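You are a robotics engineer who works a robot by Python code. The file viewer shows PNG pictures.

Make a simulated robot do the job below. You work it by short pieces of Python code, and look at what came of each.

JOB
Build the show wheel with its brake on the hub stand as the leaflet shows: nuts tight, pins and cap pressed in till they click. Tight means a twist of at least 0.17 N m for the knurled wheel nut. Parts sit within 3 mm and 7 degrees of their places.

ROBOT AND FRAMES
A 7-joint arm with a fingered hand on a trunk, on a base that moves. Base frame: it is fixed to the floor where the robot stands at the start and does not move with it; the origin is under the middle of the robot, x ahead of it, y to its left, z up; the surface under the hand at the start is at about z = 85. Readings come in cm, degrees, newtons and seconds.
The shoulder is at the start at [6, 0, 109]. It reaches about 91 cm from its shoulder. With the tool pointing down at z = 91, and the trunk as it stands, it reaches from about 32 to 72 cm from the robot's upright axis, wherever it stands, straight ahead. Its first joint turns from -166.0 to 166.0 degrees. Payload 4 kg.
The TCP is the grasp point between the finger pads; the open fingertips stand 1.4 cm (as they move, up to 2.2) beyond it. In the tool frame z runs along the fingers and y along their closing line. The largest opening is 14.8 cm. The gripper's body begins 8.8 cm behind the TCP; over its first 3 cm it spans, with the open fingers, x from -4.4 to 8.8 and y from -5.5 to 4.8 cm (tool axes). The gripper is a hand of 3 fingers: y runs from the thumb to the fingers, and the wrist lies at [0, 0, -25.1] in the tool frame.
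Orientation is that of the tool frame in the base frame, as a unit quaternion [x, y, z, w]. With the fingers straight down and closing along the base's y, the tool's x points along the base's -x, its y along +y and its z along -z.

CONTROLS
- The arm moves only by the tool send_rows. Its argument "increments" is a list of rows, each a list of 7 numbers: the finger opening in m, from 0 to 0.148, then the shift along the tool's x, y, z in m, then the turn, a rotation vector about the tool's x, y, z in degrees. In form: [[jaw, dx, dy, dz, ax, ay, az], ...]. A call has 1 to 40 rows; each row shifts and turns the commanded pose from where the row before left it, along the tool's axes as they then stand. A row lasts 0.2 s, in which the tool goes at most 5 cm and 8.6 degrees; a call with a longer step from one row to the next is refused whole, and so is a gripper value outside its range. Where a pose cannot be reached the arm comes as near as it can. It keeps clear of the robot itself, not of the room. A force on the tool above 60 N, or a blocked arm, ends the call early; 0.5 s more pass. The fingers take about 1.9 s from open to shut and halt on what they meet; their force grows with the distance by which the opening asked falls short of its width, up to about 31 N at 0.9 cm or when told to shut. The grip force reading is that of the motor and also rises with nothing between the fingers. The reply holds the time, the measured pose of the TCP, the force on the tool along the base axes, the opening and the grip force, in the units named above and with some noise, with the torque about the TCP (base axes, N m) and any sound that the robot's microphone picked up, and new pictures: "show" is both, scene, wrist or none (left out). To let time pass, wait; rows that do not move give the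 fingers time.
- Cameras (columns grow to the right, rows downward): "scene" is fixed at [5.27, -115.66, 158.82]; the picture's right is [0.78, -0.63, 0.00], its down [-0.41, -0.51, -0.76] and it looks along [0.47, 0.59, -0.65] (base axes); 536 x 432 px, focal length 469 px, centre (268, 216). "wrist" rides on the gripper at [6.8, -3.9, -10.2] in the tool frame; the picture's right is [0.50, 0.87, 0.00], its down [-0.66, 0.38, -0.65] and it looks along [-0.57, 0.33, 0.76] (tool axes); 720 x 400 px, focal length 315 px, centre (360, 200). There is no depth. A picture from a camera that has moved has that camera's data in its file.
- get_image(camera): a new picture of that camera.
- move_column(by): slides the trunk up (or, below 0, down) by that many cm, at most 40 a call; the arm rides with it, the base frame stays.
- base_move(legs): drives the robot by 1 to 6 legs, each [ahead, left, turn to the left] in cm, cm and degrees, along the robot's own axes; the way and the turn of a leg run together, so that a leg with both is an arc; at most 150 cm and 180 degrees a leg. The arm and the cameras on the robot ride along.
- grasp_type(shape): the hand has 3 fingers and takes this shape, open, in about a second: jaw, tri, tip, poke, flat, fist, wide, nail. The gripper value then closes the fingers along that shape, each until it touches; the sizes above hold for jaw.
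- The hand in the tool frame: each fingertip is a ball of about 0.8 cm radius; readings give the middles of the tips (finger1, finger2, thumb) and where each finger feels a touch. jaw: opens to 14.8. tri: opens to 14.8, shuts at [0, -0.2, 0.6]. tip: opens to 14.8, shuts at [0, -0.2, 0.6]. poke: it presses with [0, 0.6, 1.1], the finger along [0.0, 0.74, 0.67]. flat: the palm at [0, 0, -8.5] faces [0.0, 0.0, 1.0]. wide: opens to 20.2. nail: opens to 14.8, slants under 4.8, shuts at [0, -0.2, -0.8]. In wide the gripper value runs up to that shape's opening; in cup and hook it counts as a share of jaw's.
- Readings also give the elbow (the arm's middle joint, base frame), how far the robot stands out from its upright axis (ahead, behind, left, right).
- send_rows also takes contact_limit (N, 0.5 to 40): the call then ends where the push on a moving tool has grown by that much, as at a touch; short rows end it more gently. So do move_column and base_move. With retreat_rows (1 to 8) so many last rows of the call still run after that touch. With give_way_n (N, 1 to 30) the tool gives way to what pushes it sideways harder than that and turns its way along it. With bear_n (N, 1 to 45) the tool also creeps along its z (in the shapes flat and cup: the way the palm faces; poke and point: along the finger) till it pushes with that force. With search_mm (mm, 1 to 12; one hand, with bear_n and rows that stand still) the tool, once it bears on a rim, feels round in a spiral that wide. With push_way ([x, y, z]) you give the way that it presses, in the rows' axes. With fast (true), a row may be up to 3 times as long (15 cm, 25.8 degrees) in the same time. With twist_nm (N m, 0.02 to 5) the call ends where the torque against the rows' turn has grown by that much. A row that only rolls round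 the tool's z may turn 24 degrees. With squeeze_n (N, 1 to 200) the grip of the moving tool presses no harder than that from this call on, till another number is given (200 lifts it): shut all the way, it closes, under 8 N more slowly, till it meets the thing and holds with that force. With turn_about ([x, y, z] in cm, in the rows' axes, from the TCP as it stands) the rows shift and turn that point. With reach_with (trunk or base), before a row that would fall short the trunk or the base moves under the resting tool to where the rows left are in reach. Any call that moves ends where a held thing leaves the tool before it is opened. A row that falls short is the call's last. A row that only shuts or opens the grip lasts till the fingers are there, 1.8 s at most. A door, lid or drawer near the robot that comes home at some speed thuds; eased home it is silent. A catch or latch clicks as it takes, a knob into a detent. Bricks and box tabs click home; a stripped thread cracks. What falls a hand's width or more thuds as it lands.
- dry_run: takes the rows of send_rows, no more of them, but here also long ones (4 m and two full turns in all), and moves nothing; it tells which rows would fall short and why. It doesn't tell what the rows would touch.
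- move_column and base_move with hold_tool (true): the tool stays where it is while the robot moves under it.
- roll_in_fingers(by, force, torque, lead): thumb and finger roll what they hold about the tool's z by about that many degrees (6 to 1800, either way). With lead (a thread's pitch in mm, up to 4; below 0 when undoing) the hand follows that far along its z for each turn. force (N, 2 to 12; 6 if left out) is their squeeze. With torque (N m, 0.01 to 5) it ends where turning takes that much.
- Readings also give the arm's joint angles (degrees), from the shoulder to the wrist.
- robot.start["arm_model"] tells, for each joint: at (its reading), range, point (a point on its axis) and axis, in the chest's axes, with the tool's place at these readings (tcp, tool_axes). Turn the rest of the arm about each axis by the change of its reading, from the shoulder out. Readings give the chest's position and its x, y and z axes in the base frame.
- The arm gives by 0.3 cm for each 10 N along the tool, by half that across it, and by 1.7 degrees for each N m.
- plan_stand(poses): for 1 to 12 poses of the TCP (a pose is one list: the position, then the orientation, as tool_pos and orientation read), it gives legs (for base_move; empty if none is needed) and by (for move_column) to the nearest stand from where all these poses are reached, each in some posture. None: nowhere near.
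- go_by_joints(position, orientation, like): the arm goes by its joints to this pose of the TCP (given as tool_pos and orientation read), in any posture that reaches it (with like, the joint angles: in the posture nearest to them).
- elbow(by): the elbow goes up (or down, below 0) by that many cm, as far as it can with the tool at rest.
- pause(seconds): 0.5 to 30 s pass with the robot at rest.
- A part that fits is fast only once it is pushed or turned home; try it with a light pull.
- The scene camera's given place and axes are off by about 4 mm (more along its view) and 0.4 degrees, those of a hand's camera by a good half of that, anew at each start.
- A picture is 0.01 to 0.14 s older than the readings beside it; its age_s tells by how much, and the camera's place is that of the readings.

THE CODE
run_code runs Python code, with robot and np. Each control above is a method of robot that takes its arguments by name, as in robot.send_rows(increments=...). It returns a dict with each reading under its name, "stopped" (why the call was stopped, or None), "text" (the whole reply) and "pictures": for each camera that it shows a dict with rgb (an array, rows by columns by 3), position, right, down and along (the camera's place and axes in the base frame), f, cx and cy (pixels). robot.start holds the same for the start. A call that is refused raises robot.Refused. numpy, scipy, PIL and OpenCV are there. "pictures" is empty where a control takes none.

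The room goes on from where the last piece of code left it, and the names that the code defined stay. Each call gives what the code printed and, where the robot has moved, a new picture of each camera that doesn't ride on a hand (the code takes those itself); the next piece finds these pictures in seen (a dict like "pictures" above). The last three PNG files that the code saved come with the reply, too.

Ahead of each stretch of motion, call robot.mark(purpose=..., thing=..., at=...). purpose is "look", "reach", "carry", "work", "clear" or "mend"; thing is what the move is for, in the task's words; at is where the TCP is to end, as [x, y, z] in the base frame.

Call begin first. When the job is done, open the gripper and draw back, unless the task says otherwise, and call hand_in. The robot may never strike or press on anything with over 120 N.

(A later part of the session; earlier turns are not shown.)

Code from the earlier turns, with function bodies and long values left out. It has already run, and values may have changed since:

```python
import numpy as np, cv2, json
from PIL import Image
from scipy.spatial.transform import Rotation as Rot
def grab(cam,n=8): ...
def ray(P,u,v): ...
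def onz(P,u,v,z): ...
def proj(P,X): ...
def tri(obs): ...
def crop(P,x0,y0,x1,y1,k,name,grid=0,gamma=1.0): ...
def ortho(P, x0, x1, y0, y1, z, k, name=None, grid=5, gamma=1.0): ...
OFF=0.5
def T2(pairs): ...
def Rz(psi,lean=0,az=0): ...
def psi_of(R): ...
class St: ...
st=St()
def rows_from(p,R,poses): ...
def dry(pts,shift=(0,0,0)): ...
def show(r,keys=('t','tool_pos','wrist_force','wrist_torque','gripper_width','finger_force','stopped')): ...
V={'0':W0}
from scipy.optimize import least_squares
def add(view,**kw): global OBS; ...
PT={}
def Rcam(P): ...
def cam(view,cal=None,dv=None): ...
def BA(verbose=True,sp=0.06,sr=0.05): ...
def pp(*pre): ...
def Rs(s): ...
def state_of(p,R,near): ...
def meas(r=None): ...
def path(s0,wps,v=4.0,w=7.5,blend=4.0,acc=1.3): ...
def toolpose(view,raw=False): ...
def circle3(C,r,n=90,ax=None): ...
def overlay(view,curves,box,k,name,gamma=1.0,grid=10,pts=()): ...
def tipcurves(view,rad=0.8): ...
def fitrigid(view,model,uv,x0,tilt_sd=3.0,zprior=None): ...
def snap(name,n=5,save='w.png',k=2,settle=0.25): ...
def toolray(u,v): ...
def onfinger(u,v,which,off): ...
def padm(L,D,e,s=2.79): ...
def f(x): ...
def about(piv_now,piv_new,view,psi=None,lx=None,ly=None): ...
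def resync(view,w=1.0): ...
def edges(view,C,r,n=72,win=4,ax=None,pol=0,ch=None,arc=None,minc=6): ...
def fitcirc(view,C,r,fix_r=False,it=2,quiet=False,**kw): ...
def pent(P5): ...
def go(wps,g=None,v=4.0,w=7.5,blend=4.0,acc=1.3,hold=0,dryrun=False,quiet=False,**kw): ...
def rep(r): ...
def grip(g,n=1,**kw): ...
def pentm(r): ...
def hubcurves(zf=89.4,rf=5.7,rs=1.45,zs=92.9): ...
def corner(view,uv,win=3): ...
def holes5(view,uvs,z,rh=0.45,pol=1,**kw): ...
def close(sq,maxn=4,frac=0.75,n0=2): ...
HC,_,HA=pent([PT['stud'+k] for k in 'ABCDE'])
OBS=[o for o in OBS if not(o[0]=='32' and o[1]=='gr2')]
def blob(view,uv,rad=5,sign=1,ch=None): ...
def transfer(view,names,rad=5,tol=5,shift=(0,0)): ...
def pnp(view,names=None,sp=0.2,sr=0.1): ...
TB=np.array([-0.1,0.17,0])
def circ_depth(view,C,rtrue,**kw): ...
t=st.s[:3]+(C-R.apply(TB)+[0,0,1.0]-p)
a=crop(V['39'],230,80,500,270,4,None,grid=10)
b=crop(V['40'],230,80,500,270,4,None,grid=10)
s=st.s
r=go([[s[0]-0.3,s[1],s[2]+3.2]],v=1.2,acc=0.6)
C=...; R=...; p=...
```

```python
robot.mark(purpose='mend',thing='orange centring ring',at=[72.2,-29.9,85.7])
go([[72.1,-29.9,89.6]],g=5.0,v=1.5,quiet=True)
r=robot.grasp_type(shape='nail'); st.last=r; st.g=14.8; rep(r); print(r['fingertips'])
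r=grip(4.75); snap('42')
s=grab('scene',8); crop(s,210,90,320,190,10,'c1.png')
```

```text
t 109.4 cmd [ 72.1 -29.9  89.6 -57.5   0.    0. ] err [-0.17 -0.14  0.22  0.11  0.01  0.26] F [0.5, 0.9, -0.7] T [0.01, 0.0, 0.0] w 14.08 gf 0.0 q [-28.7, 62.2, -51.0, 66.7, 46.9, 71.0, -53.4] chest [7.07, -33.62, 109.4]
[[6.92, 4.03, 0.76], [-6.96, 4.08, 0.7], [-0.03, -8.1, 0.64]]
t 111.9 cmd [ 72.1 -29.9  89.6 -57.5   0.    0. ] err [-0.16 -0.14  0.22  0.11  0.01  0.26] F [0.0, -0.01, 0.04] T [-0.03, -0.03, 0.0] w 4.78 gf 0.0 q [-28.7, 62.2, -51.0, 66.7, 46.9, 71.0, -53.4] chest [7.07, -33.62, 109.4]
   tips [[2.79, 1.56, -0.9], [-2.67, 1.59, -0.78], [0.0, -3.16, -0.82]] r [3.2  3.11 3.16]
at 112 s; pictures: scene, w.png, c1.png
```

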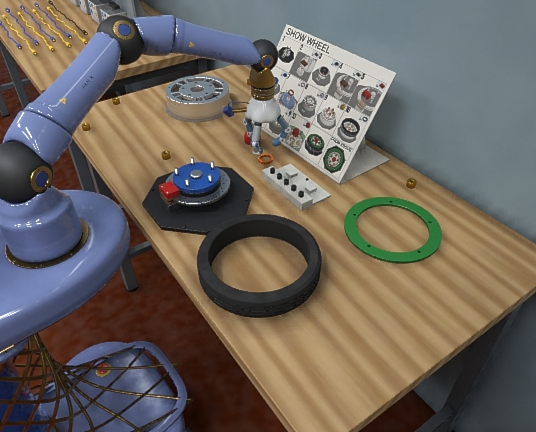

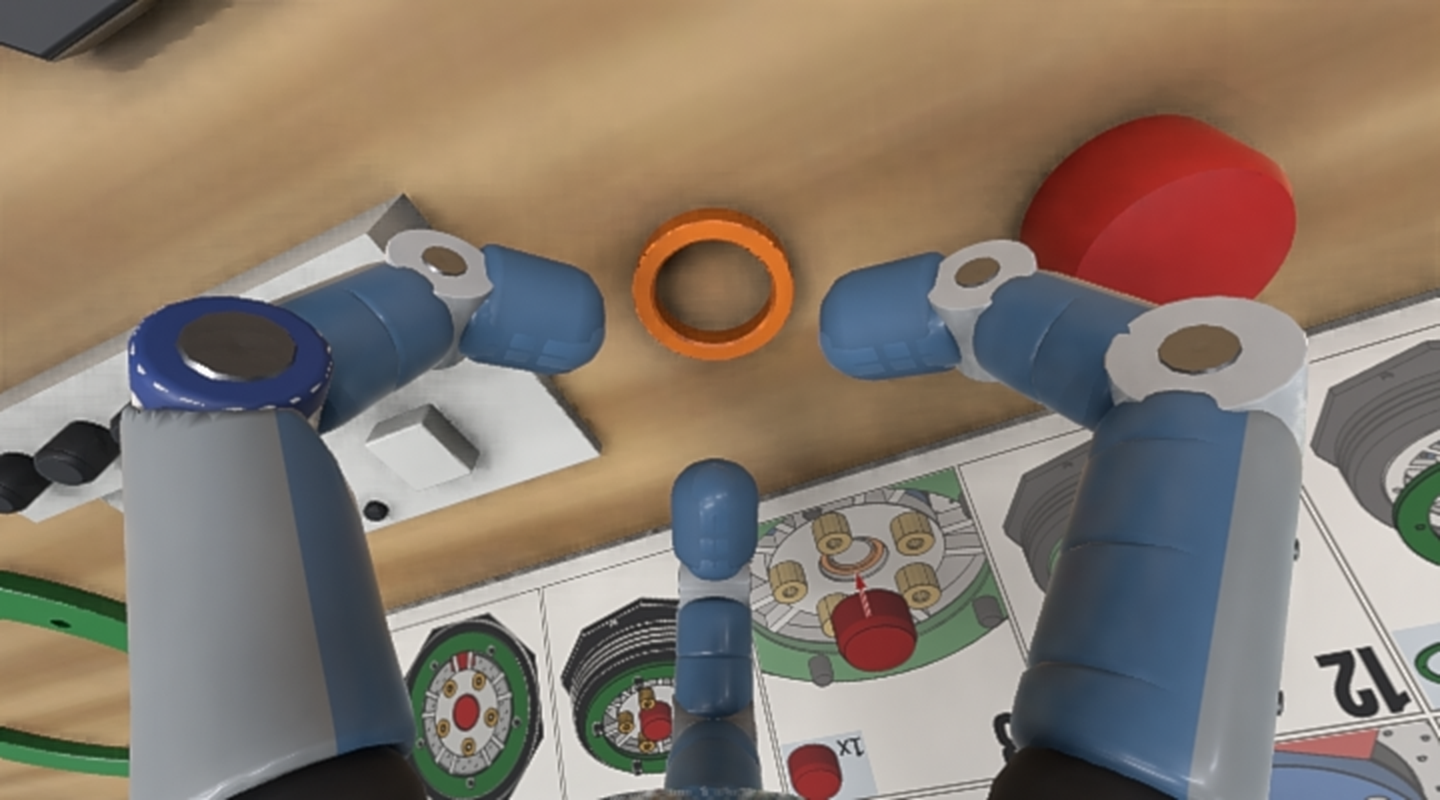

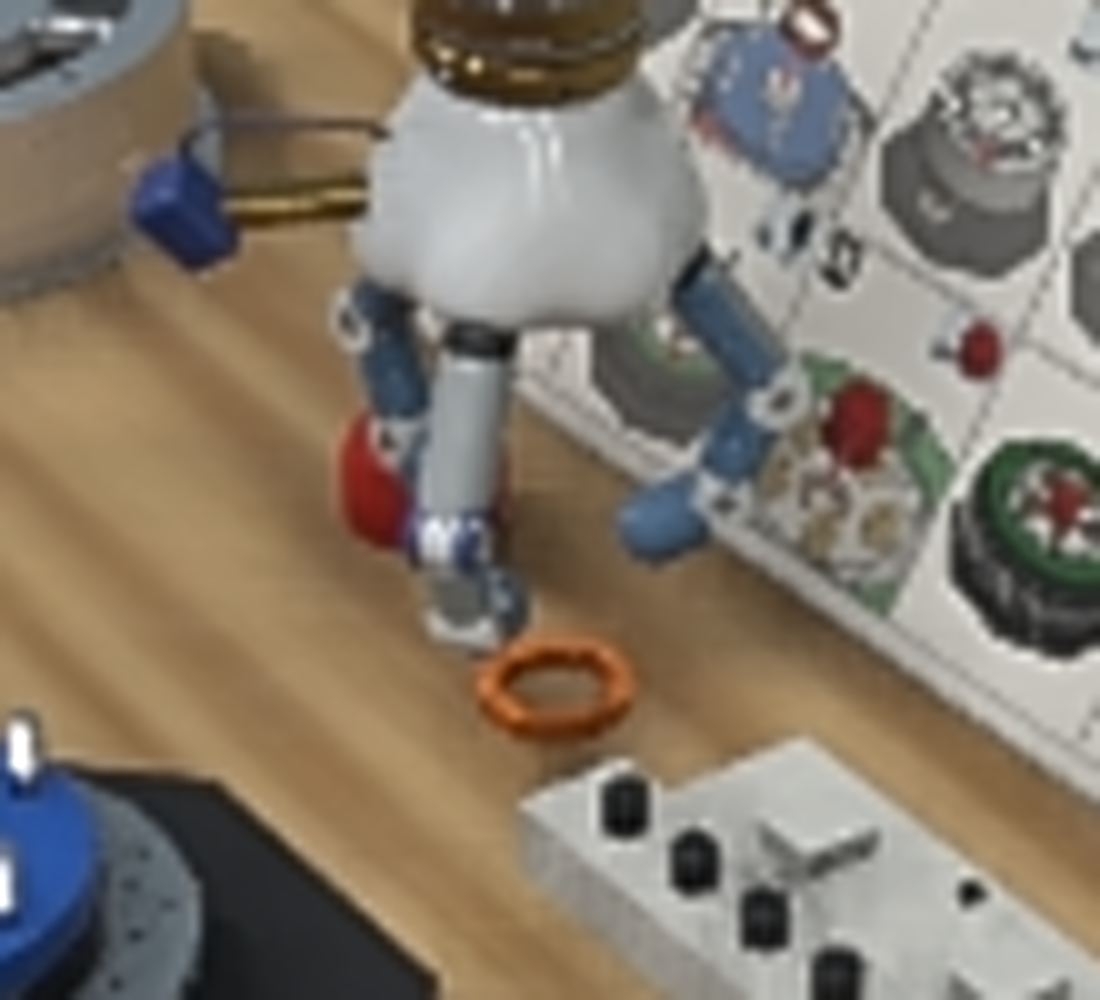

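```python
C=circ_depth('42',onz(cam('42'),356.5,145,85.85),2.08,arc=[(-130,75)],ch=[1,0,-1.0],pol=-1); p,R=toolpose('42'); print(C,p)
d=C-R.apply(TB)-p; t=st.s[:3]+d; t[2]=85.5; print(t)
r=go([[t[0],t[1],t[2]+1.0],t],blend=0.5,v=1.5,acc=0.8,contact_limit=3)
snap('43',save=None)
C=circ_depth('43',onz(cam('43'),356.5,190,85.85),2.08,arc=[(-110,-50),(-5,55),(130,175)],ch=[1,0,-1.0],pol=-1); p,R=toolpose('43'); print(R.inv().apply(C-p)-TB)
crop(V['43'],250,110,470,280,6,'c1.png',grid=10)
```

```text
[ 72.56  -30.429  85.706] [ 71.887 -30.118  89.601]
[ 72.576 -30.217  85.5  ]
t 113.9 cmd [ 72.58 -30.22  85.5  -57.5    0.     0.  ] err [-0.08 -0.16  0.04  0.11 -0.05  0.16] F [-0.7, 0.2, 0.0] T [-0.01, 0.0, -0.01] w 4.82 gf 0.0 q [-27.0, 66.0, -48.4, 65.7, 48.1, 67.4, -53.6] chest [7.08, -33.62, 109.4]
[-0.108 -0.021 -0.318]
at 114 s; pictures: scene, c1.png
```

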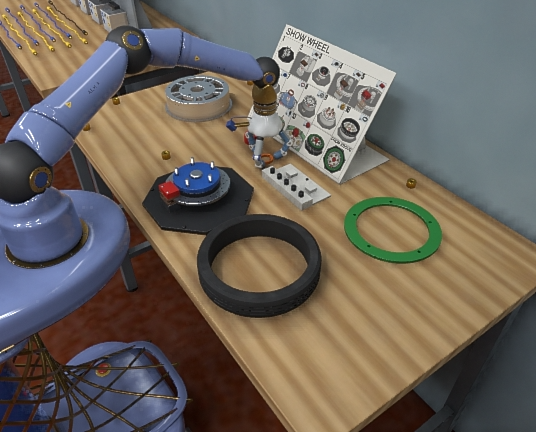

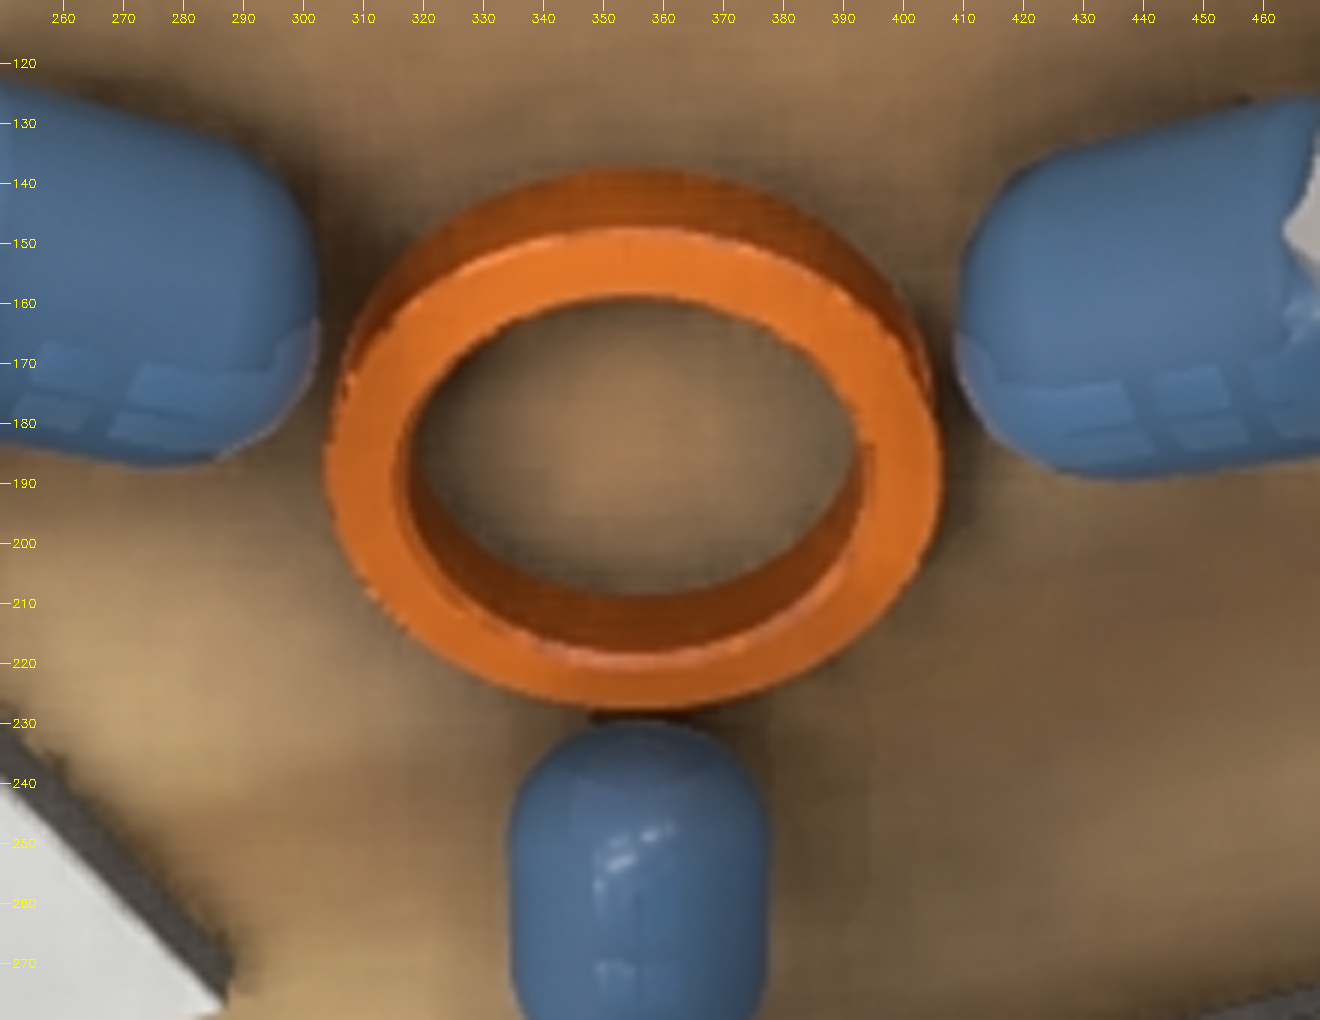

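```python
r=grip(4.75,n=4,bear_n=3)
r=grip(0,n=5,squeeze_n=5,bear_n=3); snap('44',save=None); crop(V['44'],250,110,470,280,6,'c1.png',grid=10)
```

```text
t 115.1 cmd [ 72.41 -30.39  84.97 -57.5    0.     0.  ] err [0.1  0.04 0.08 0.11 0.11 0.2 ] F [-0.01, -0.24, -0.3] T [0.0, -0.03, -0.03] w 4.82 gf 0.1 q [-26.9, 66.4, -48.2, 65.7, 48.2, 67.0, -53.7] chest [7.07, -33.62, 109.4]
    {'touch': [None, [-2.38, 1.37, -0.05], None]}
   tips [[2.79, 1.56, -0.9], [-2.71, 1.52, -0.83], [0.0, -3.16, -0.82]] r [3.2  3.11 3.16]
t 117.5 cmd [ 72.48 -30.42  84.92 -57.5    0.     0.  ] err [0.09 0.16 0.02 0.11 0.01 0.26] F [-0.47, -0.09, 3.22] T [-0.01, 0.01, -0.01] w 3.76 gf 4.9 q [-26.9, 66.5, -48.1, 65.6, 48.2, 66.9, -53.6] chest [7.05, -33.62, 109.4]
    {'touch': [[1.75, 0.94, -0.71], [-1.71, 1.05, -0.66], [-0.04, -2.25, -0.75]]}
   tips [[2.3, 1.33, -0.77], [-2.19, 1.31, -0.79], [0.08, -2.71, -0.72]] r [2.66 2.55 2.71]
at 118 s; pictures: scene, c1.png
```

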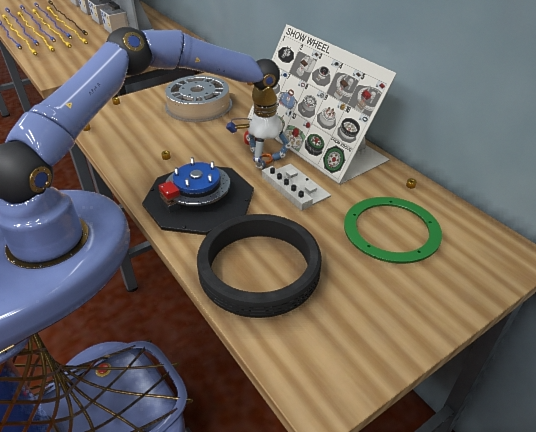

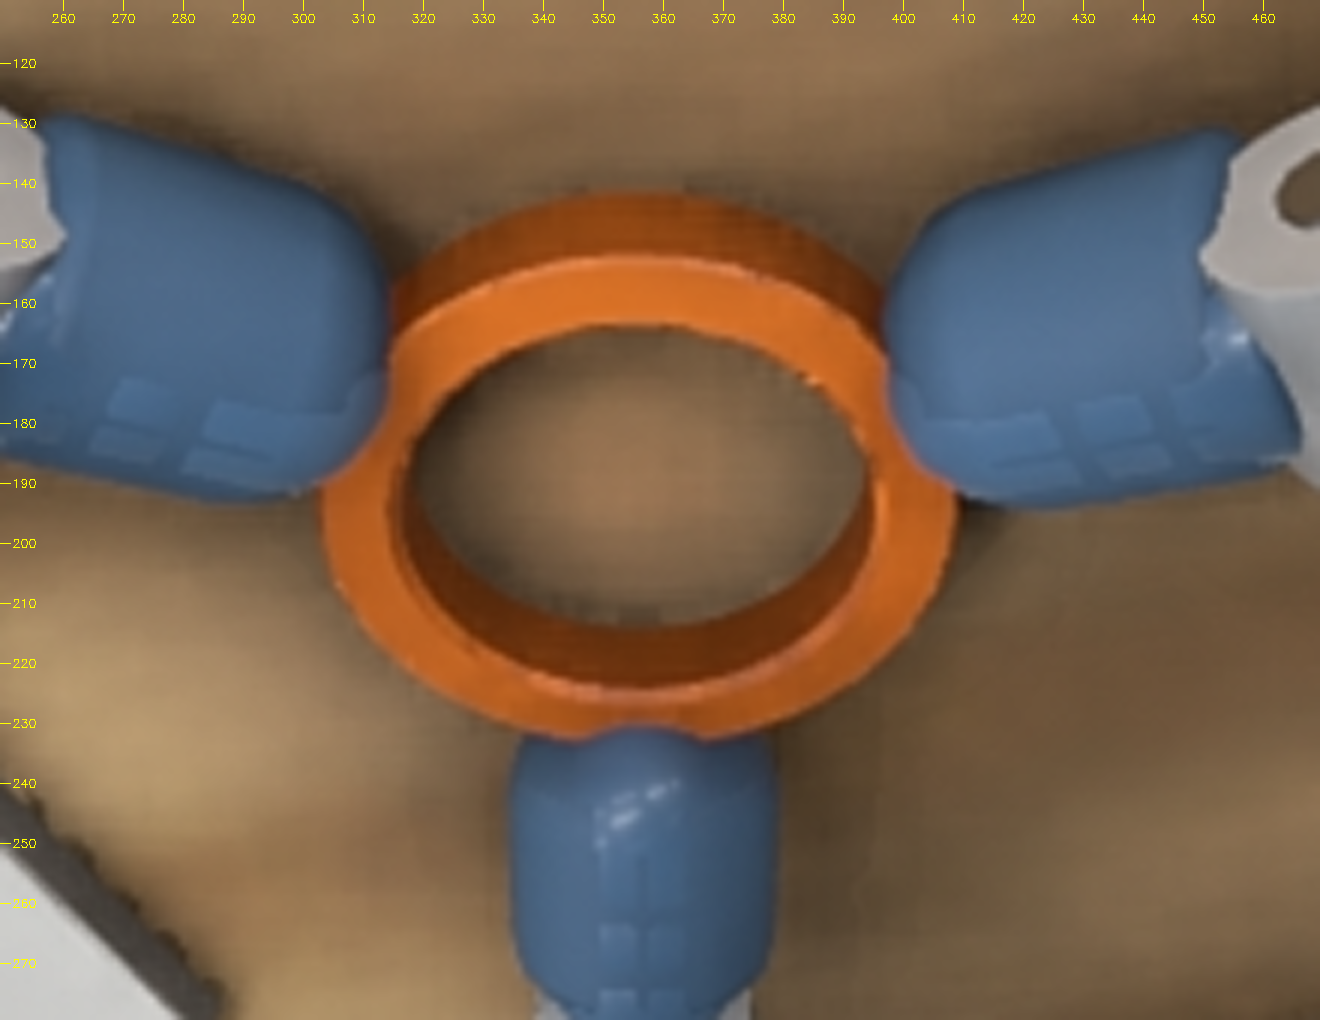

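```python
robot.mark(purpose='carry',thing='orange centring ring',at=[49.1,-33.3,92.8])
s=st.s.copy()
r=go([[s[0],s[1],s[2]+3.2]],v=0.8,acc=0.8)
if not r['stopped'] and r['finger_force']>3:
    r=go([[70,-30.6,94.5,-57.5,-2,-1],[56,-32.5,97.3,-57.5,-9,-6],[49.1,-33.3,97,-57.5,-12.65,-8.06],[49.1,-33.3,95.3]],v=3,acc=0.9,blend=[3,5,1.2])
snap('45')
```

```text
t 118.7 cmd [ 72.48 -30.42  88.12 -57.5    0.     0.  ] err [0.05 0.3  0.08 0.11 0.11 0.2 ] F [-0.6, -0.6, 0.9] T [-0.03, 0.02, -0.02] w 3.74 gf 4.6 q [-27.1, 63.6, -48.8, 65.1, 46.3, 69.6, -52.7] chest [7.07, -33.62, 109.4]
    {'touch': [[1.8, 0.98, -0.82], [-1.71, 1.14, -0.86], [-0.1, -2.12, -0.87]]}
t 121.7 cmd [ 49.1  -33.3   95.3  -57.5  -12.65  -8.06] err [-0.15  0.15 -0.1  -0.03  0.06  0.41] F [-0.1, 1.4, 0.7] T [0.02, 0.0, 0.04] w 3.74 gf 4.7 q [-55.5, 38.3, -65.2, 112.6, 27.8, 65.0, -55.9] chest [7.05, -33.62, 109.36]
    {'touch': [[1.84, 1.04, -0.81], [-1.79, 1.22, -0.71], [-0.02, -2.1, -0.79]]}
at 122 s; pictures: scene, w.png
```

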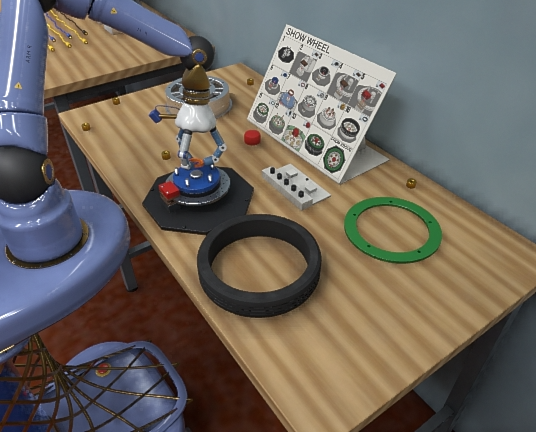

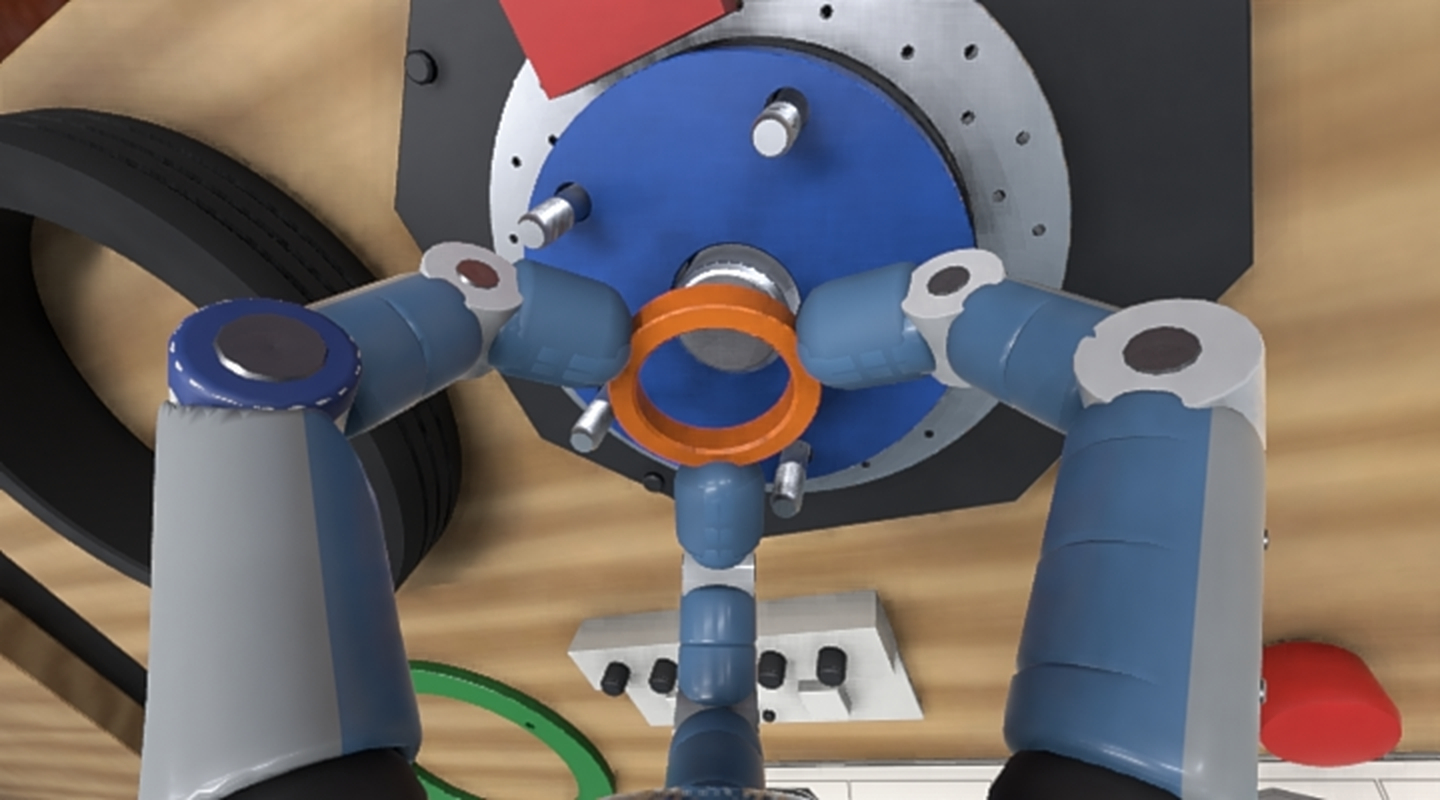

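```python
P=cam('45'); print({k:np.round(proj(P,PT[k])-OFF,1) for k in ('studA','studB','studC','studD','studE','oct5','oct4','octL3','tdot','spig')})
add('45',studA=(266,116.7),studB=(385,69),studD=(392.3,252),studE=(291.6,219.8),oct4=(508.3,249.4),octL3=(626.3,131.5),tdot=(384.3,358),tr2=(437.8,313))
pnp('45')
def fitcirc3(view,C,R0_,specs,tilt_sd=3,it=3,win=4):
    """specs: list of (r,dz,kw); circle(s) in the plane of rotation R0_"""
    P=cam(view); x=np.r_[C,0,0]
    for k in range(it):
        Rr=Rot.from_rotvec([x[3],x[4],0],degrees=True)*R0_
        Es=[edges(view,x[:3]+Rr.apply([0,0,dz]),r,ax=Rr,win=win,**kw) for r,dz,kw in specs]
        def f(x):
            Rr=Rot.from_rotvec([x[3],x[4],0],degrees=True)*R0_; n=Rr.apply([0,0,1]); res=[]
            for (r,dz,kw),E in zip(specs,Es):
                c=x[:3]+n*dz; D=np.array([ray(P,u,v) for u,v in E]); X=P['position']+D*(((c-P['position'])@n)/(D@n))[:,None]
                res.append((np.linalg.norm(X-c,axis=1)-r)/0.02)
            return np.r_[np.concatenate(res),x[3:]/tilt_sd]
        s=least_squares(f,x,loss='cauchy',f_scale=1.0); x=s.x
    print('circ3',x,'mad',np.median(np.abs(s.fun))*0.02,[len(E) for E in Es])
    return x[:3],Rot.from_rotvec([x[3],x[4],0],degrees=True)*R0_
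p,R=toolpose('45'); Rl=Rot.from_rotvec([st.s[5],-st.s[4],0],degrees=True)
ko=dict(ch=[1,0,-1.0],pol=-1,arc=[(-130,-45),(-12,65),(125,185)],n=120); ki=dict(ch=[1,0,-1.0],pol=1,arc=[(100,205)],n=120)
rc,rR=fitcirc3('45',p+R.apply([-0.1,0.15,-0.85]),Rl,[(2.08,0,ko),(1.58,0,ki)],tilt_sd=1.5)
print(R.inv().apply(rc-p),rR.apply([0,0,1]),p)
n=rR.apply([0,0,1]); overlay('45',[circle3(rc,2.08,ax=n),circle3(rc,1.57,ax=n),circle3(rc-0.68*n,1.57,ax=n),circle3([*HC[:2],92.75],1.5),circle3([*HC[:2],92.05],5.6)],(240,10,500,270),5,'c1.png')
```

```text
{'studA': array([266.2, 115.1]), 'studB': array([385.3,  66.4]), 'studC': array([469.2, 179.2]), 'studD': array([393.7, 253.6]), 'studE': array([291.7, 220.3]), 'oct5': array([380.5, 268.7]), 'oct4': array([510.3, 250. ]), 'octL3': array([629. , 130.7]), 'tdot': array([384.1, 358.5]), 'spig': array([364.6, 160.4])}
pnp [-0.08   0.109  0.122 -0.046 -0.075  0.048] [('studB', [-1.0, -0.3]), ('studD', [0.2, 1.0]), ('tdot', [-0.8, -0.6]), ('tr2', [0.8, 0.9])]
circ3 [ 49.183 -32.984  96.064   0.081  -0.312] mad 0.005757867527672156 [66, 35]
[-0.011  0.121 -0.833] [0.213 0.138 0.967] [ 48.9   -33.149  95.288]
at 122 s; pictures: c1.png
```

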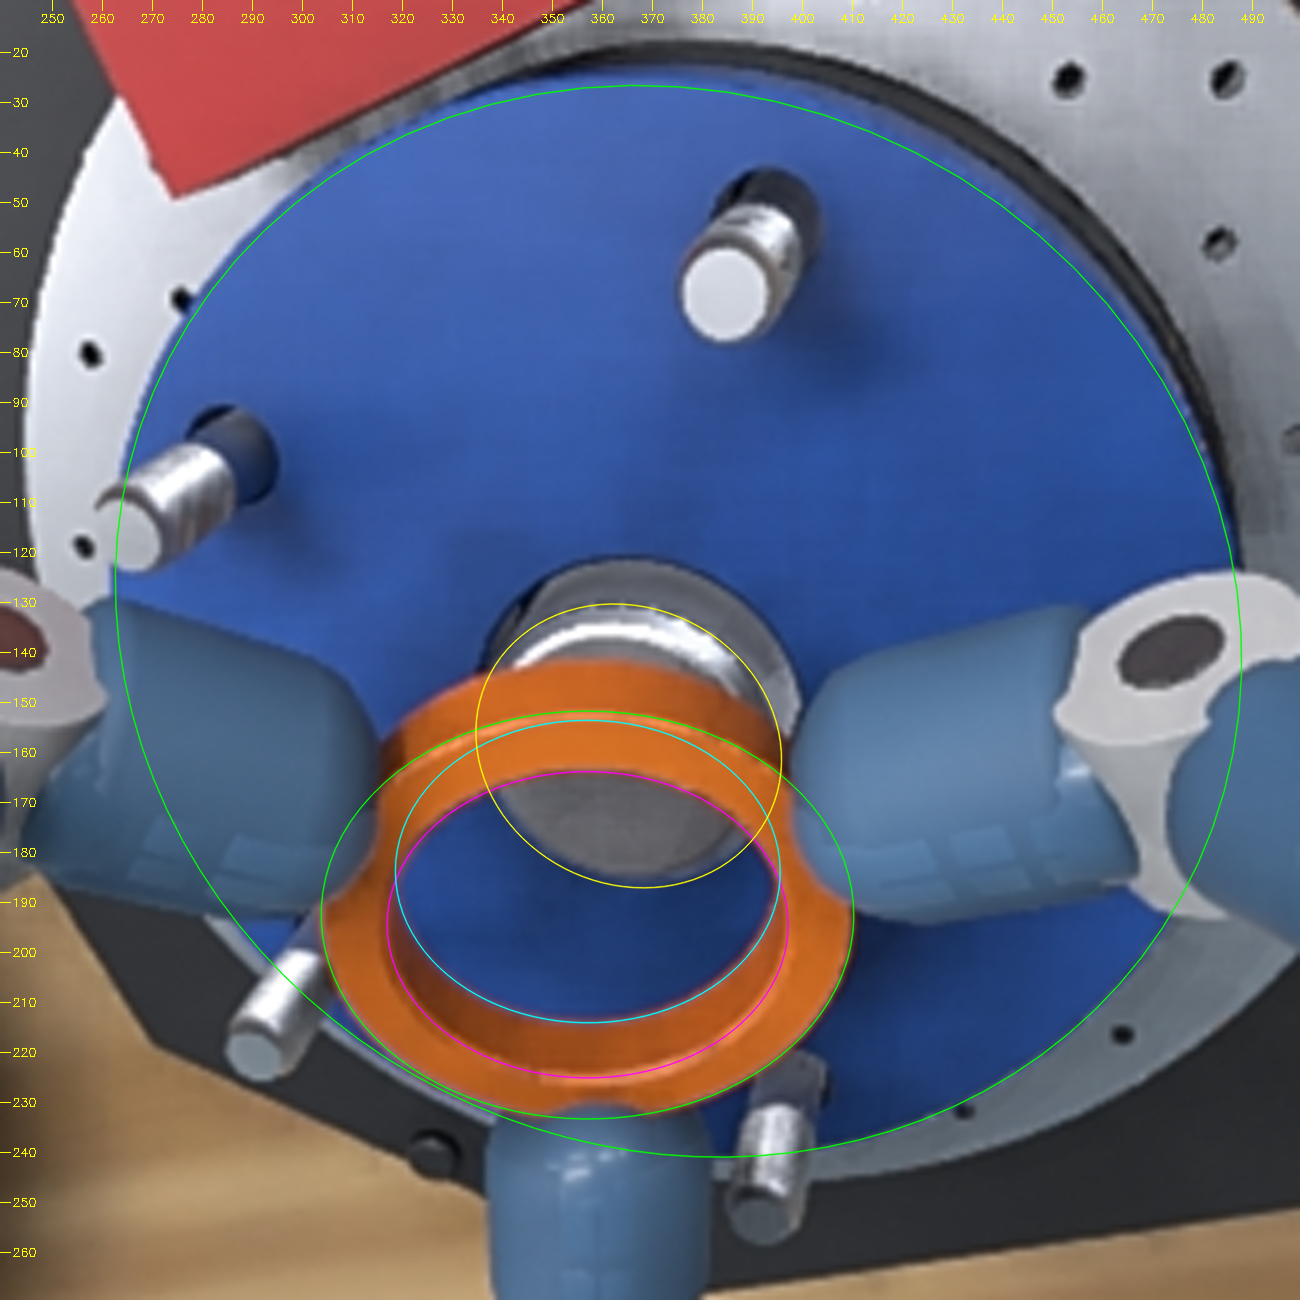

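```python
s=st.s.copy(); a=s+[0.04,-0.25,-1.5,0,0,0]; b=s+[0.04,-0.25,-2.6,0,0,0]
r=go([a,b],v=0.45,acc=0.3,blend=0.3,contact_limit=3); snap('46')
```

```text
t 123.4 cmd [ 49.14 -33.55  92.7  -57.5  -12.65  -8.06] err [-0.02  0.15 -0.04 -0.03  0.06  0.41] F [0.5, -0.1, 2.2] T [0.01, 0.01, 0.04] w 3.73 gf 5.5 q [-52.9, 40.6, -61.9, 113.5, 30.0, 61.7, -57.1] chest [7.05, -33.61, 109.36]
    {'touch': [[1.81, 0.97, -0.82], [-1.68, 1.09, -0.86], [-0.11, -1.98, -0.74]]}
at 123 s; pictures: scene, w.png
```

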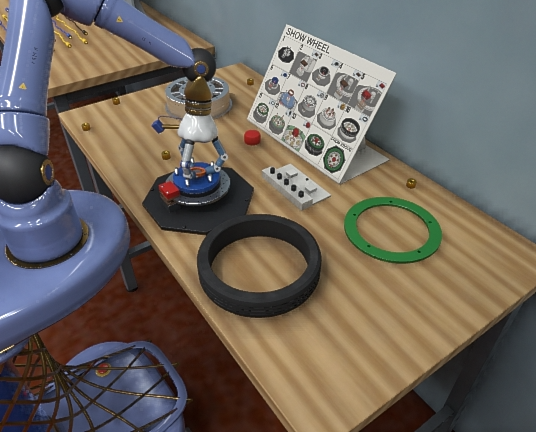

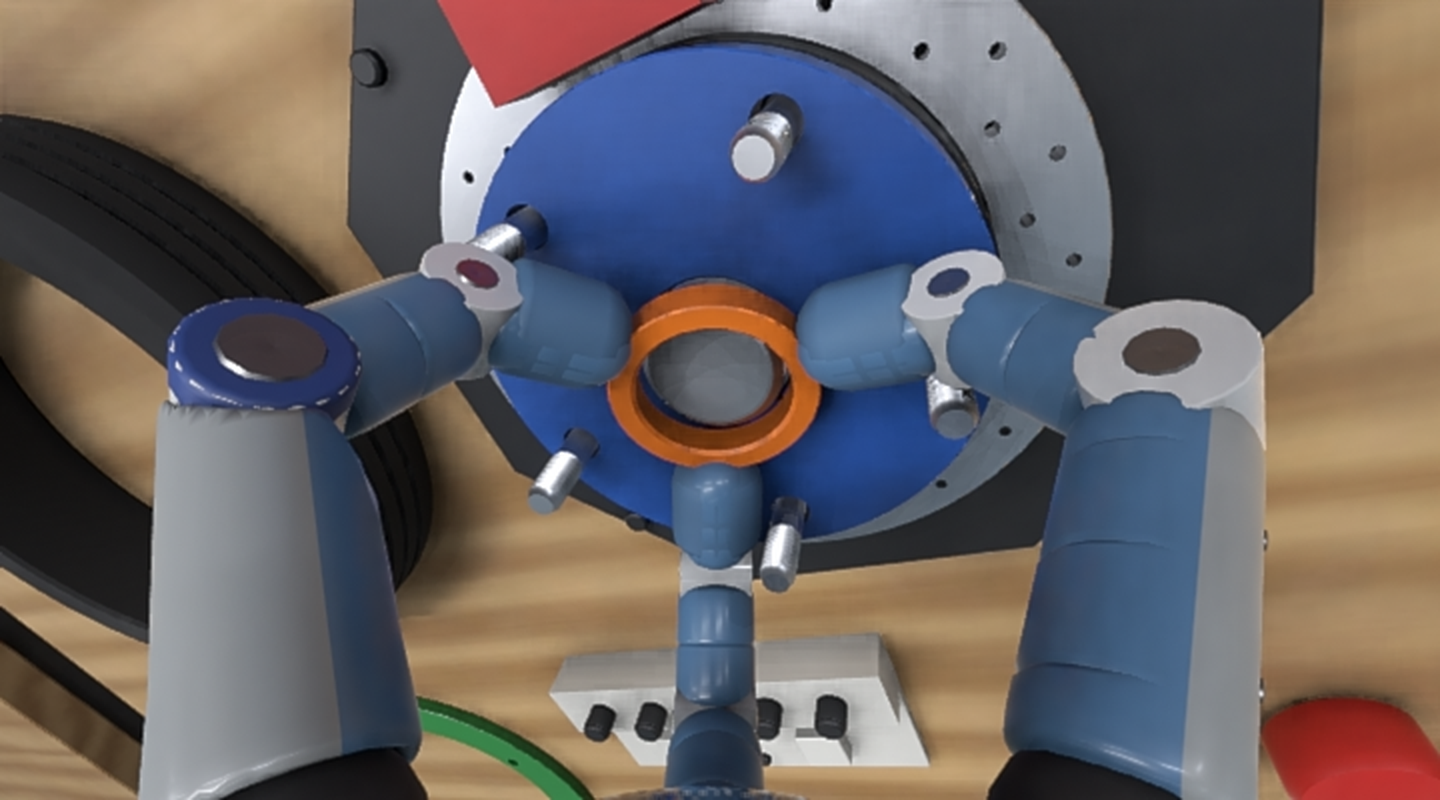

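```python
robot.mark(purpose='clear',thing='orange centring ring',at=[49.1,-33.5,97])
r=grip(4.75); snap('47',save=None); crop(V['47'],250,100,470,280,6,'c1.png',grid=10)
```

```text
t 124.6 cmd [ 49.14 -33.55  92.7  -57.5  -12.65  -8.06] err [ 0.02  0.14 -0.02 -0.03  0.01  0.31] F [0.28, -0.14, 0.98] T [-0.06, 0.03, -0.02] w 4.81 gf 0.0 q [-52.9, 40.6, -61.9, 113.4, 29.9, 61.8, -57.1] chest [7.07, -33.61, 109.36]
    {'touch': [None, None, [0.1, -4.76, -0.55]]}
   tips [[2.65, 1.63, -0.83], [-2.68, 1.57, -0.75], [0.02, -3.21, -0.94]] r [3.11 3.11 3.21]
at 125 s; pictures: scene, c1.png
```

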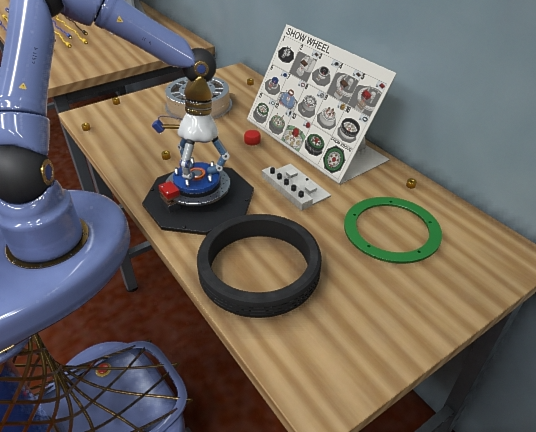

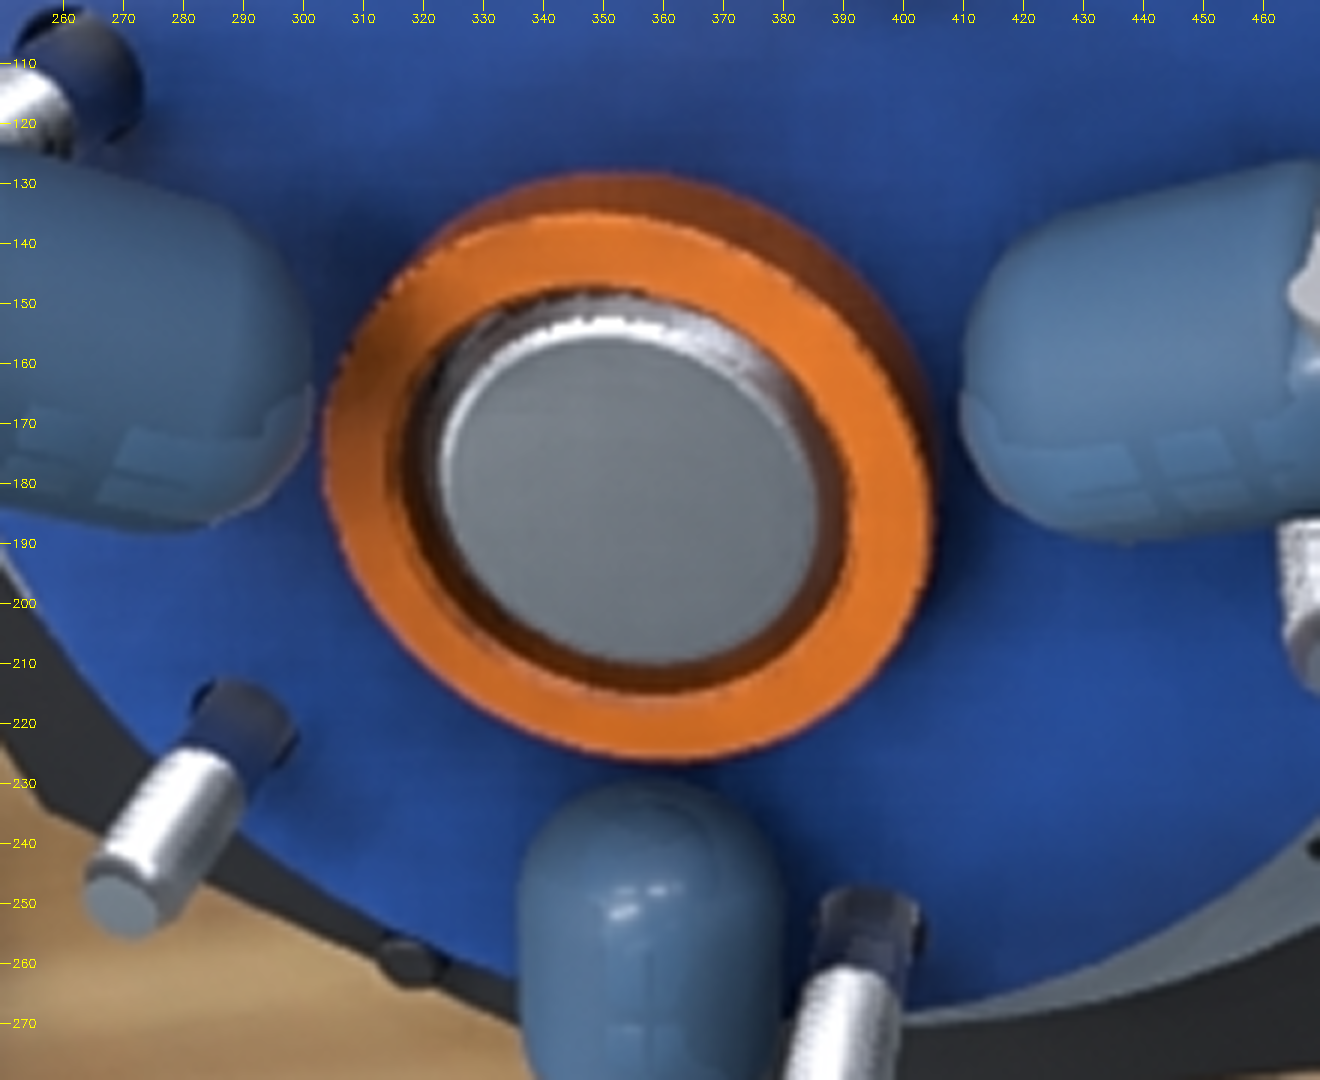

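```python
add('47',studB=(376.3,78.5),studE=(269.7,251),studD=(388,290.8),spig=(355,183),oct4=(519,272),octL3=(656.3,146.3),tr2=(439.5,331))
pnp('47')
rc,rR=fitcirc3('47',np.array([HC[0],HC[1],92.7]),Rot.identity(),[(2.08,0,dict(ch=[1,0,-1.0],pol=-1,arc=[(-140,60)],n=120)),(1.58,0,dict(ch=[1,0,-1.0],pol=1,arc=[(100,205)],n=120))],tilt_sd=10)
a=crop(V['10'],380,220,560,390,4,None,grid=10); b=crop(V['15'],630,250,720,390,4,None,grid=10)
Image.fromarray(np.hstack([a,np.vstack([b,np.zeros((120,360,3),np.uint8)])])).save('c1.png')
ortho(cam('S3'),60,90,-8,22,91.0,40,'o.png',grid=2)
ortho(cam('0'),60,90,-8,22,91.0,40,'o2.png',grid=2); pp('r')
```

```text
pnp [-0.187  0.054 -0.061  0.039 -0.226  0.239] [('studE', [1.3, -0.2]), ('studD', [0.3, -0.6]), ('spig', [-0.6, 1.0]), ('oct4', [-1.2, 0.1]), ('tr2', [0.5, 7.4])]
circ3 [ 48.965 -33.373  92.984  -0.409  -0.765] mad 0.0026528799225418176 [66, 35]
rh1 [71.23  6.12 91.05] | rh2 [72.03 11.34 91.1 ] | rh3 [77.45 12.32 91.06] | ring [ 72.21 -30.02  85.64] | rp1 [68.95 14.84 90.95] |
at 125 s; pictures: c1.png, o.png, o2.png
```

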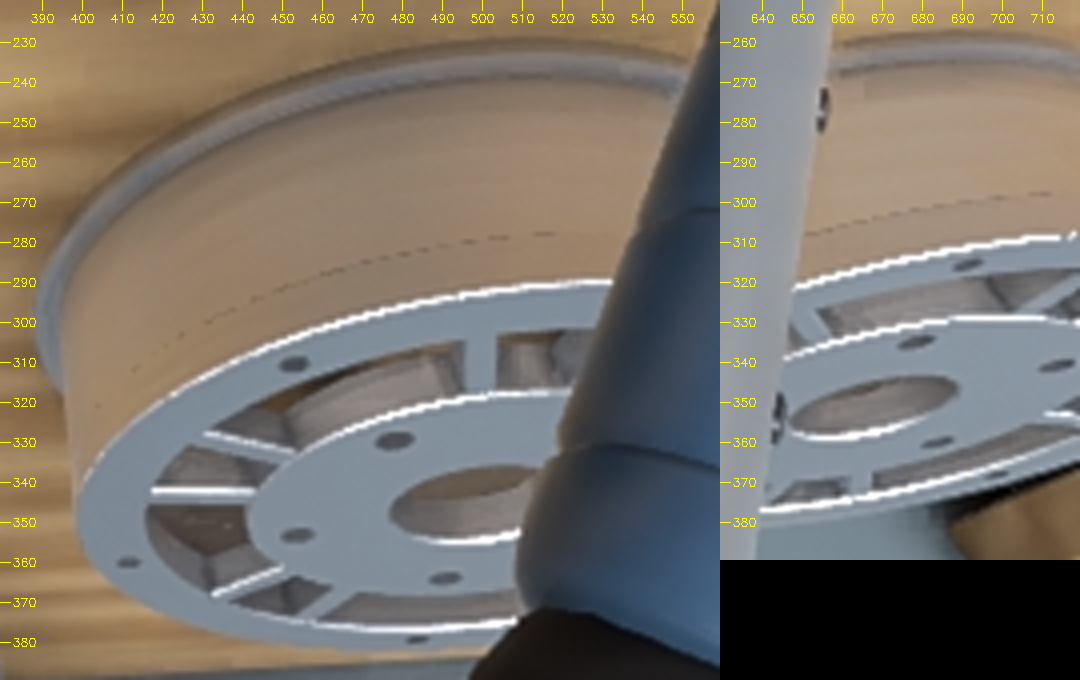

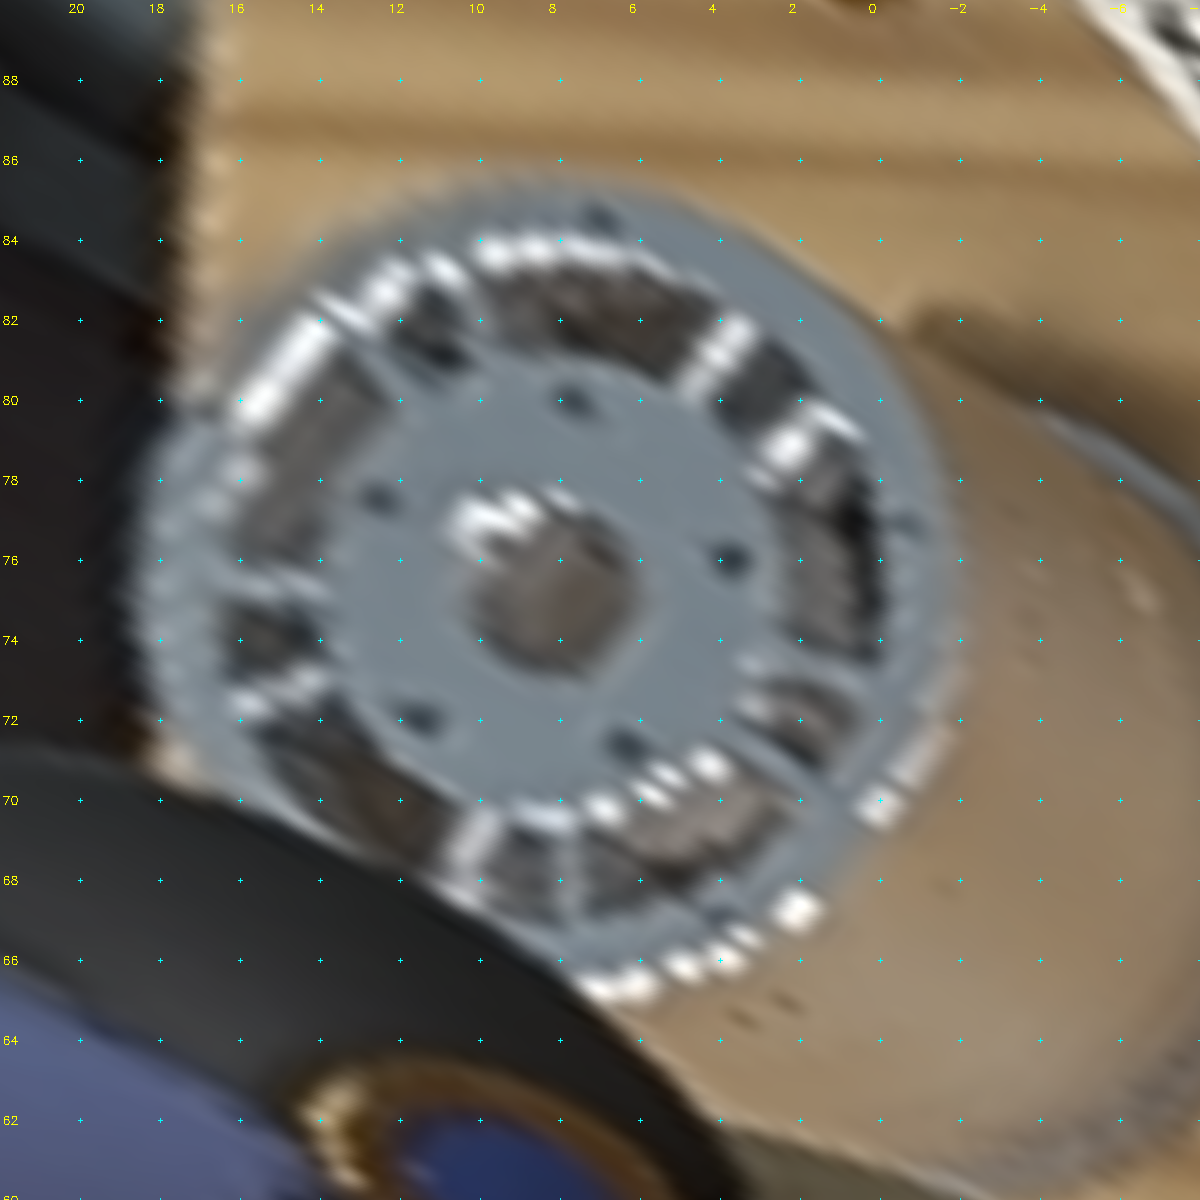

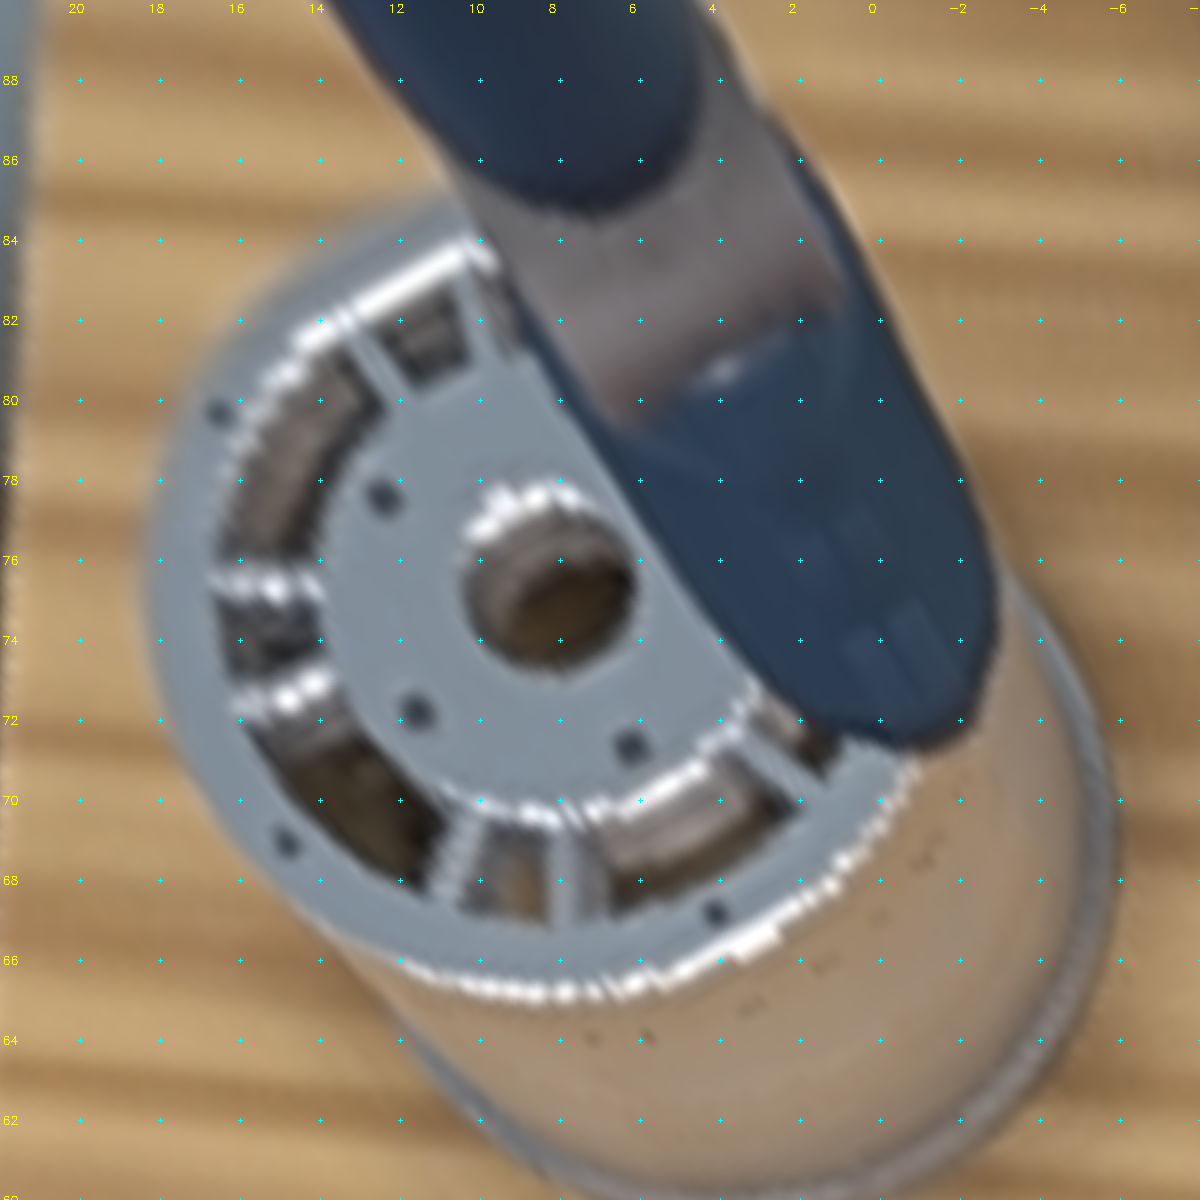

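```python
OBS=[o for o in OBS if not(o[0]=='47' and o[1]=='tr2')]; pnp('47')
fitcirc3('47',np.array([HC[0],HC[1],91.95]),Rot.identity(),[(5.575,0,dict(ch=[-1,0,1.0],pol=-1,arc=[(-100,-45),(-10,50)],n=120)),(5.575,-0.95,dict(ch=[-1,0,1.0],pol=-1,arc=[(100,160)],n=120))],tilt_sd=0.2)
fitcirc3('47',np.array([HC[0],HC[1],92.8]),Rot.identity(),[(2.1,0,dict(ch=[1,0,-1.0],pol=-1,arc=[(-140,50)],n=120)),(2.1,-0.69,dict(ch=[1,0,-1.0],pol=-1,arc=[(90,190)],n=120))],tilt_sd=0.2)
S5=grab('scene',8); V['S5']=S5
crop(S5,0,170,200,432,5,'c1.png',grid=10)
```

```text
pnp [-0.153  0.062 -0.026  0.078 -0.043  0.1  ] [('studE', [1.7, -0.0]), ('studD', [0.6, -0.5]), ('spig', [-0.4, 1.1]), ('oct4', [-0.7, 0.5])]
circ3 [ 48.964 -33.347  92.129  -0.074   0.061] mad 0.009221881751440009 [33, 20]
circ3 [ 48.985 -33.41   92.919  -0.213  -0.582] mad 0.0025587634976882434 [63, 33]
at 125 s; pictures: c1.png
```

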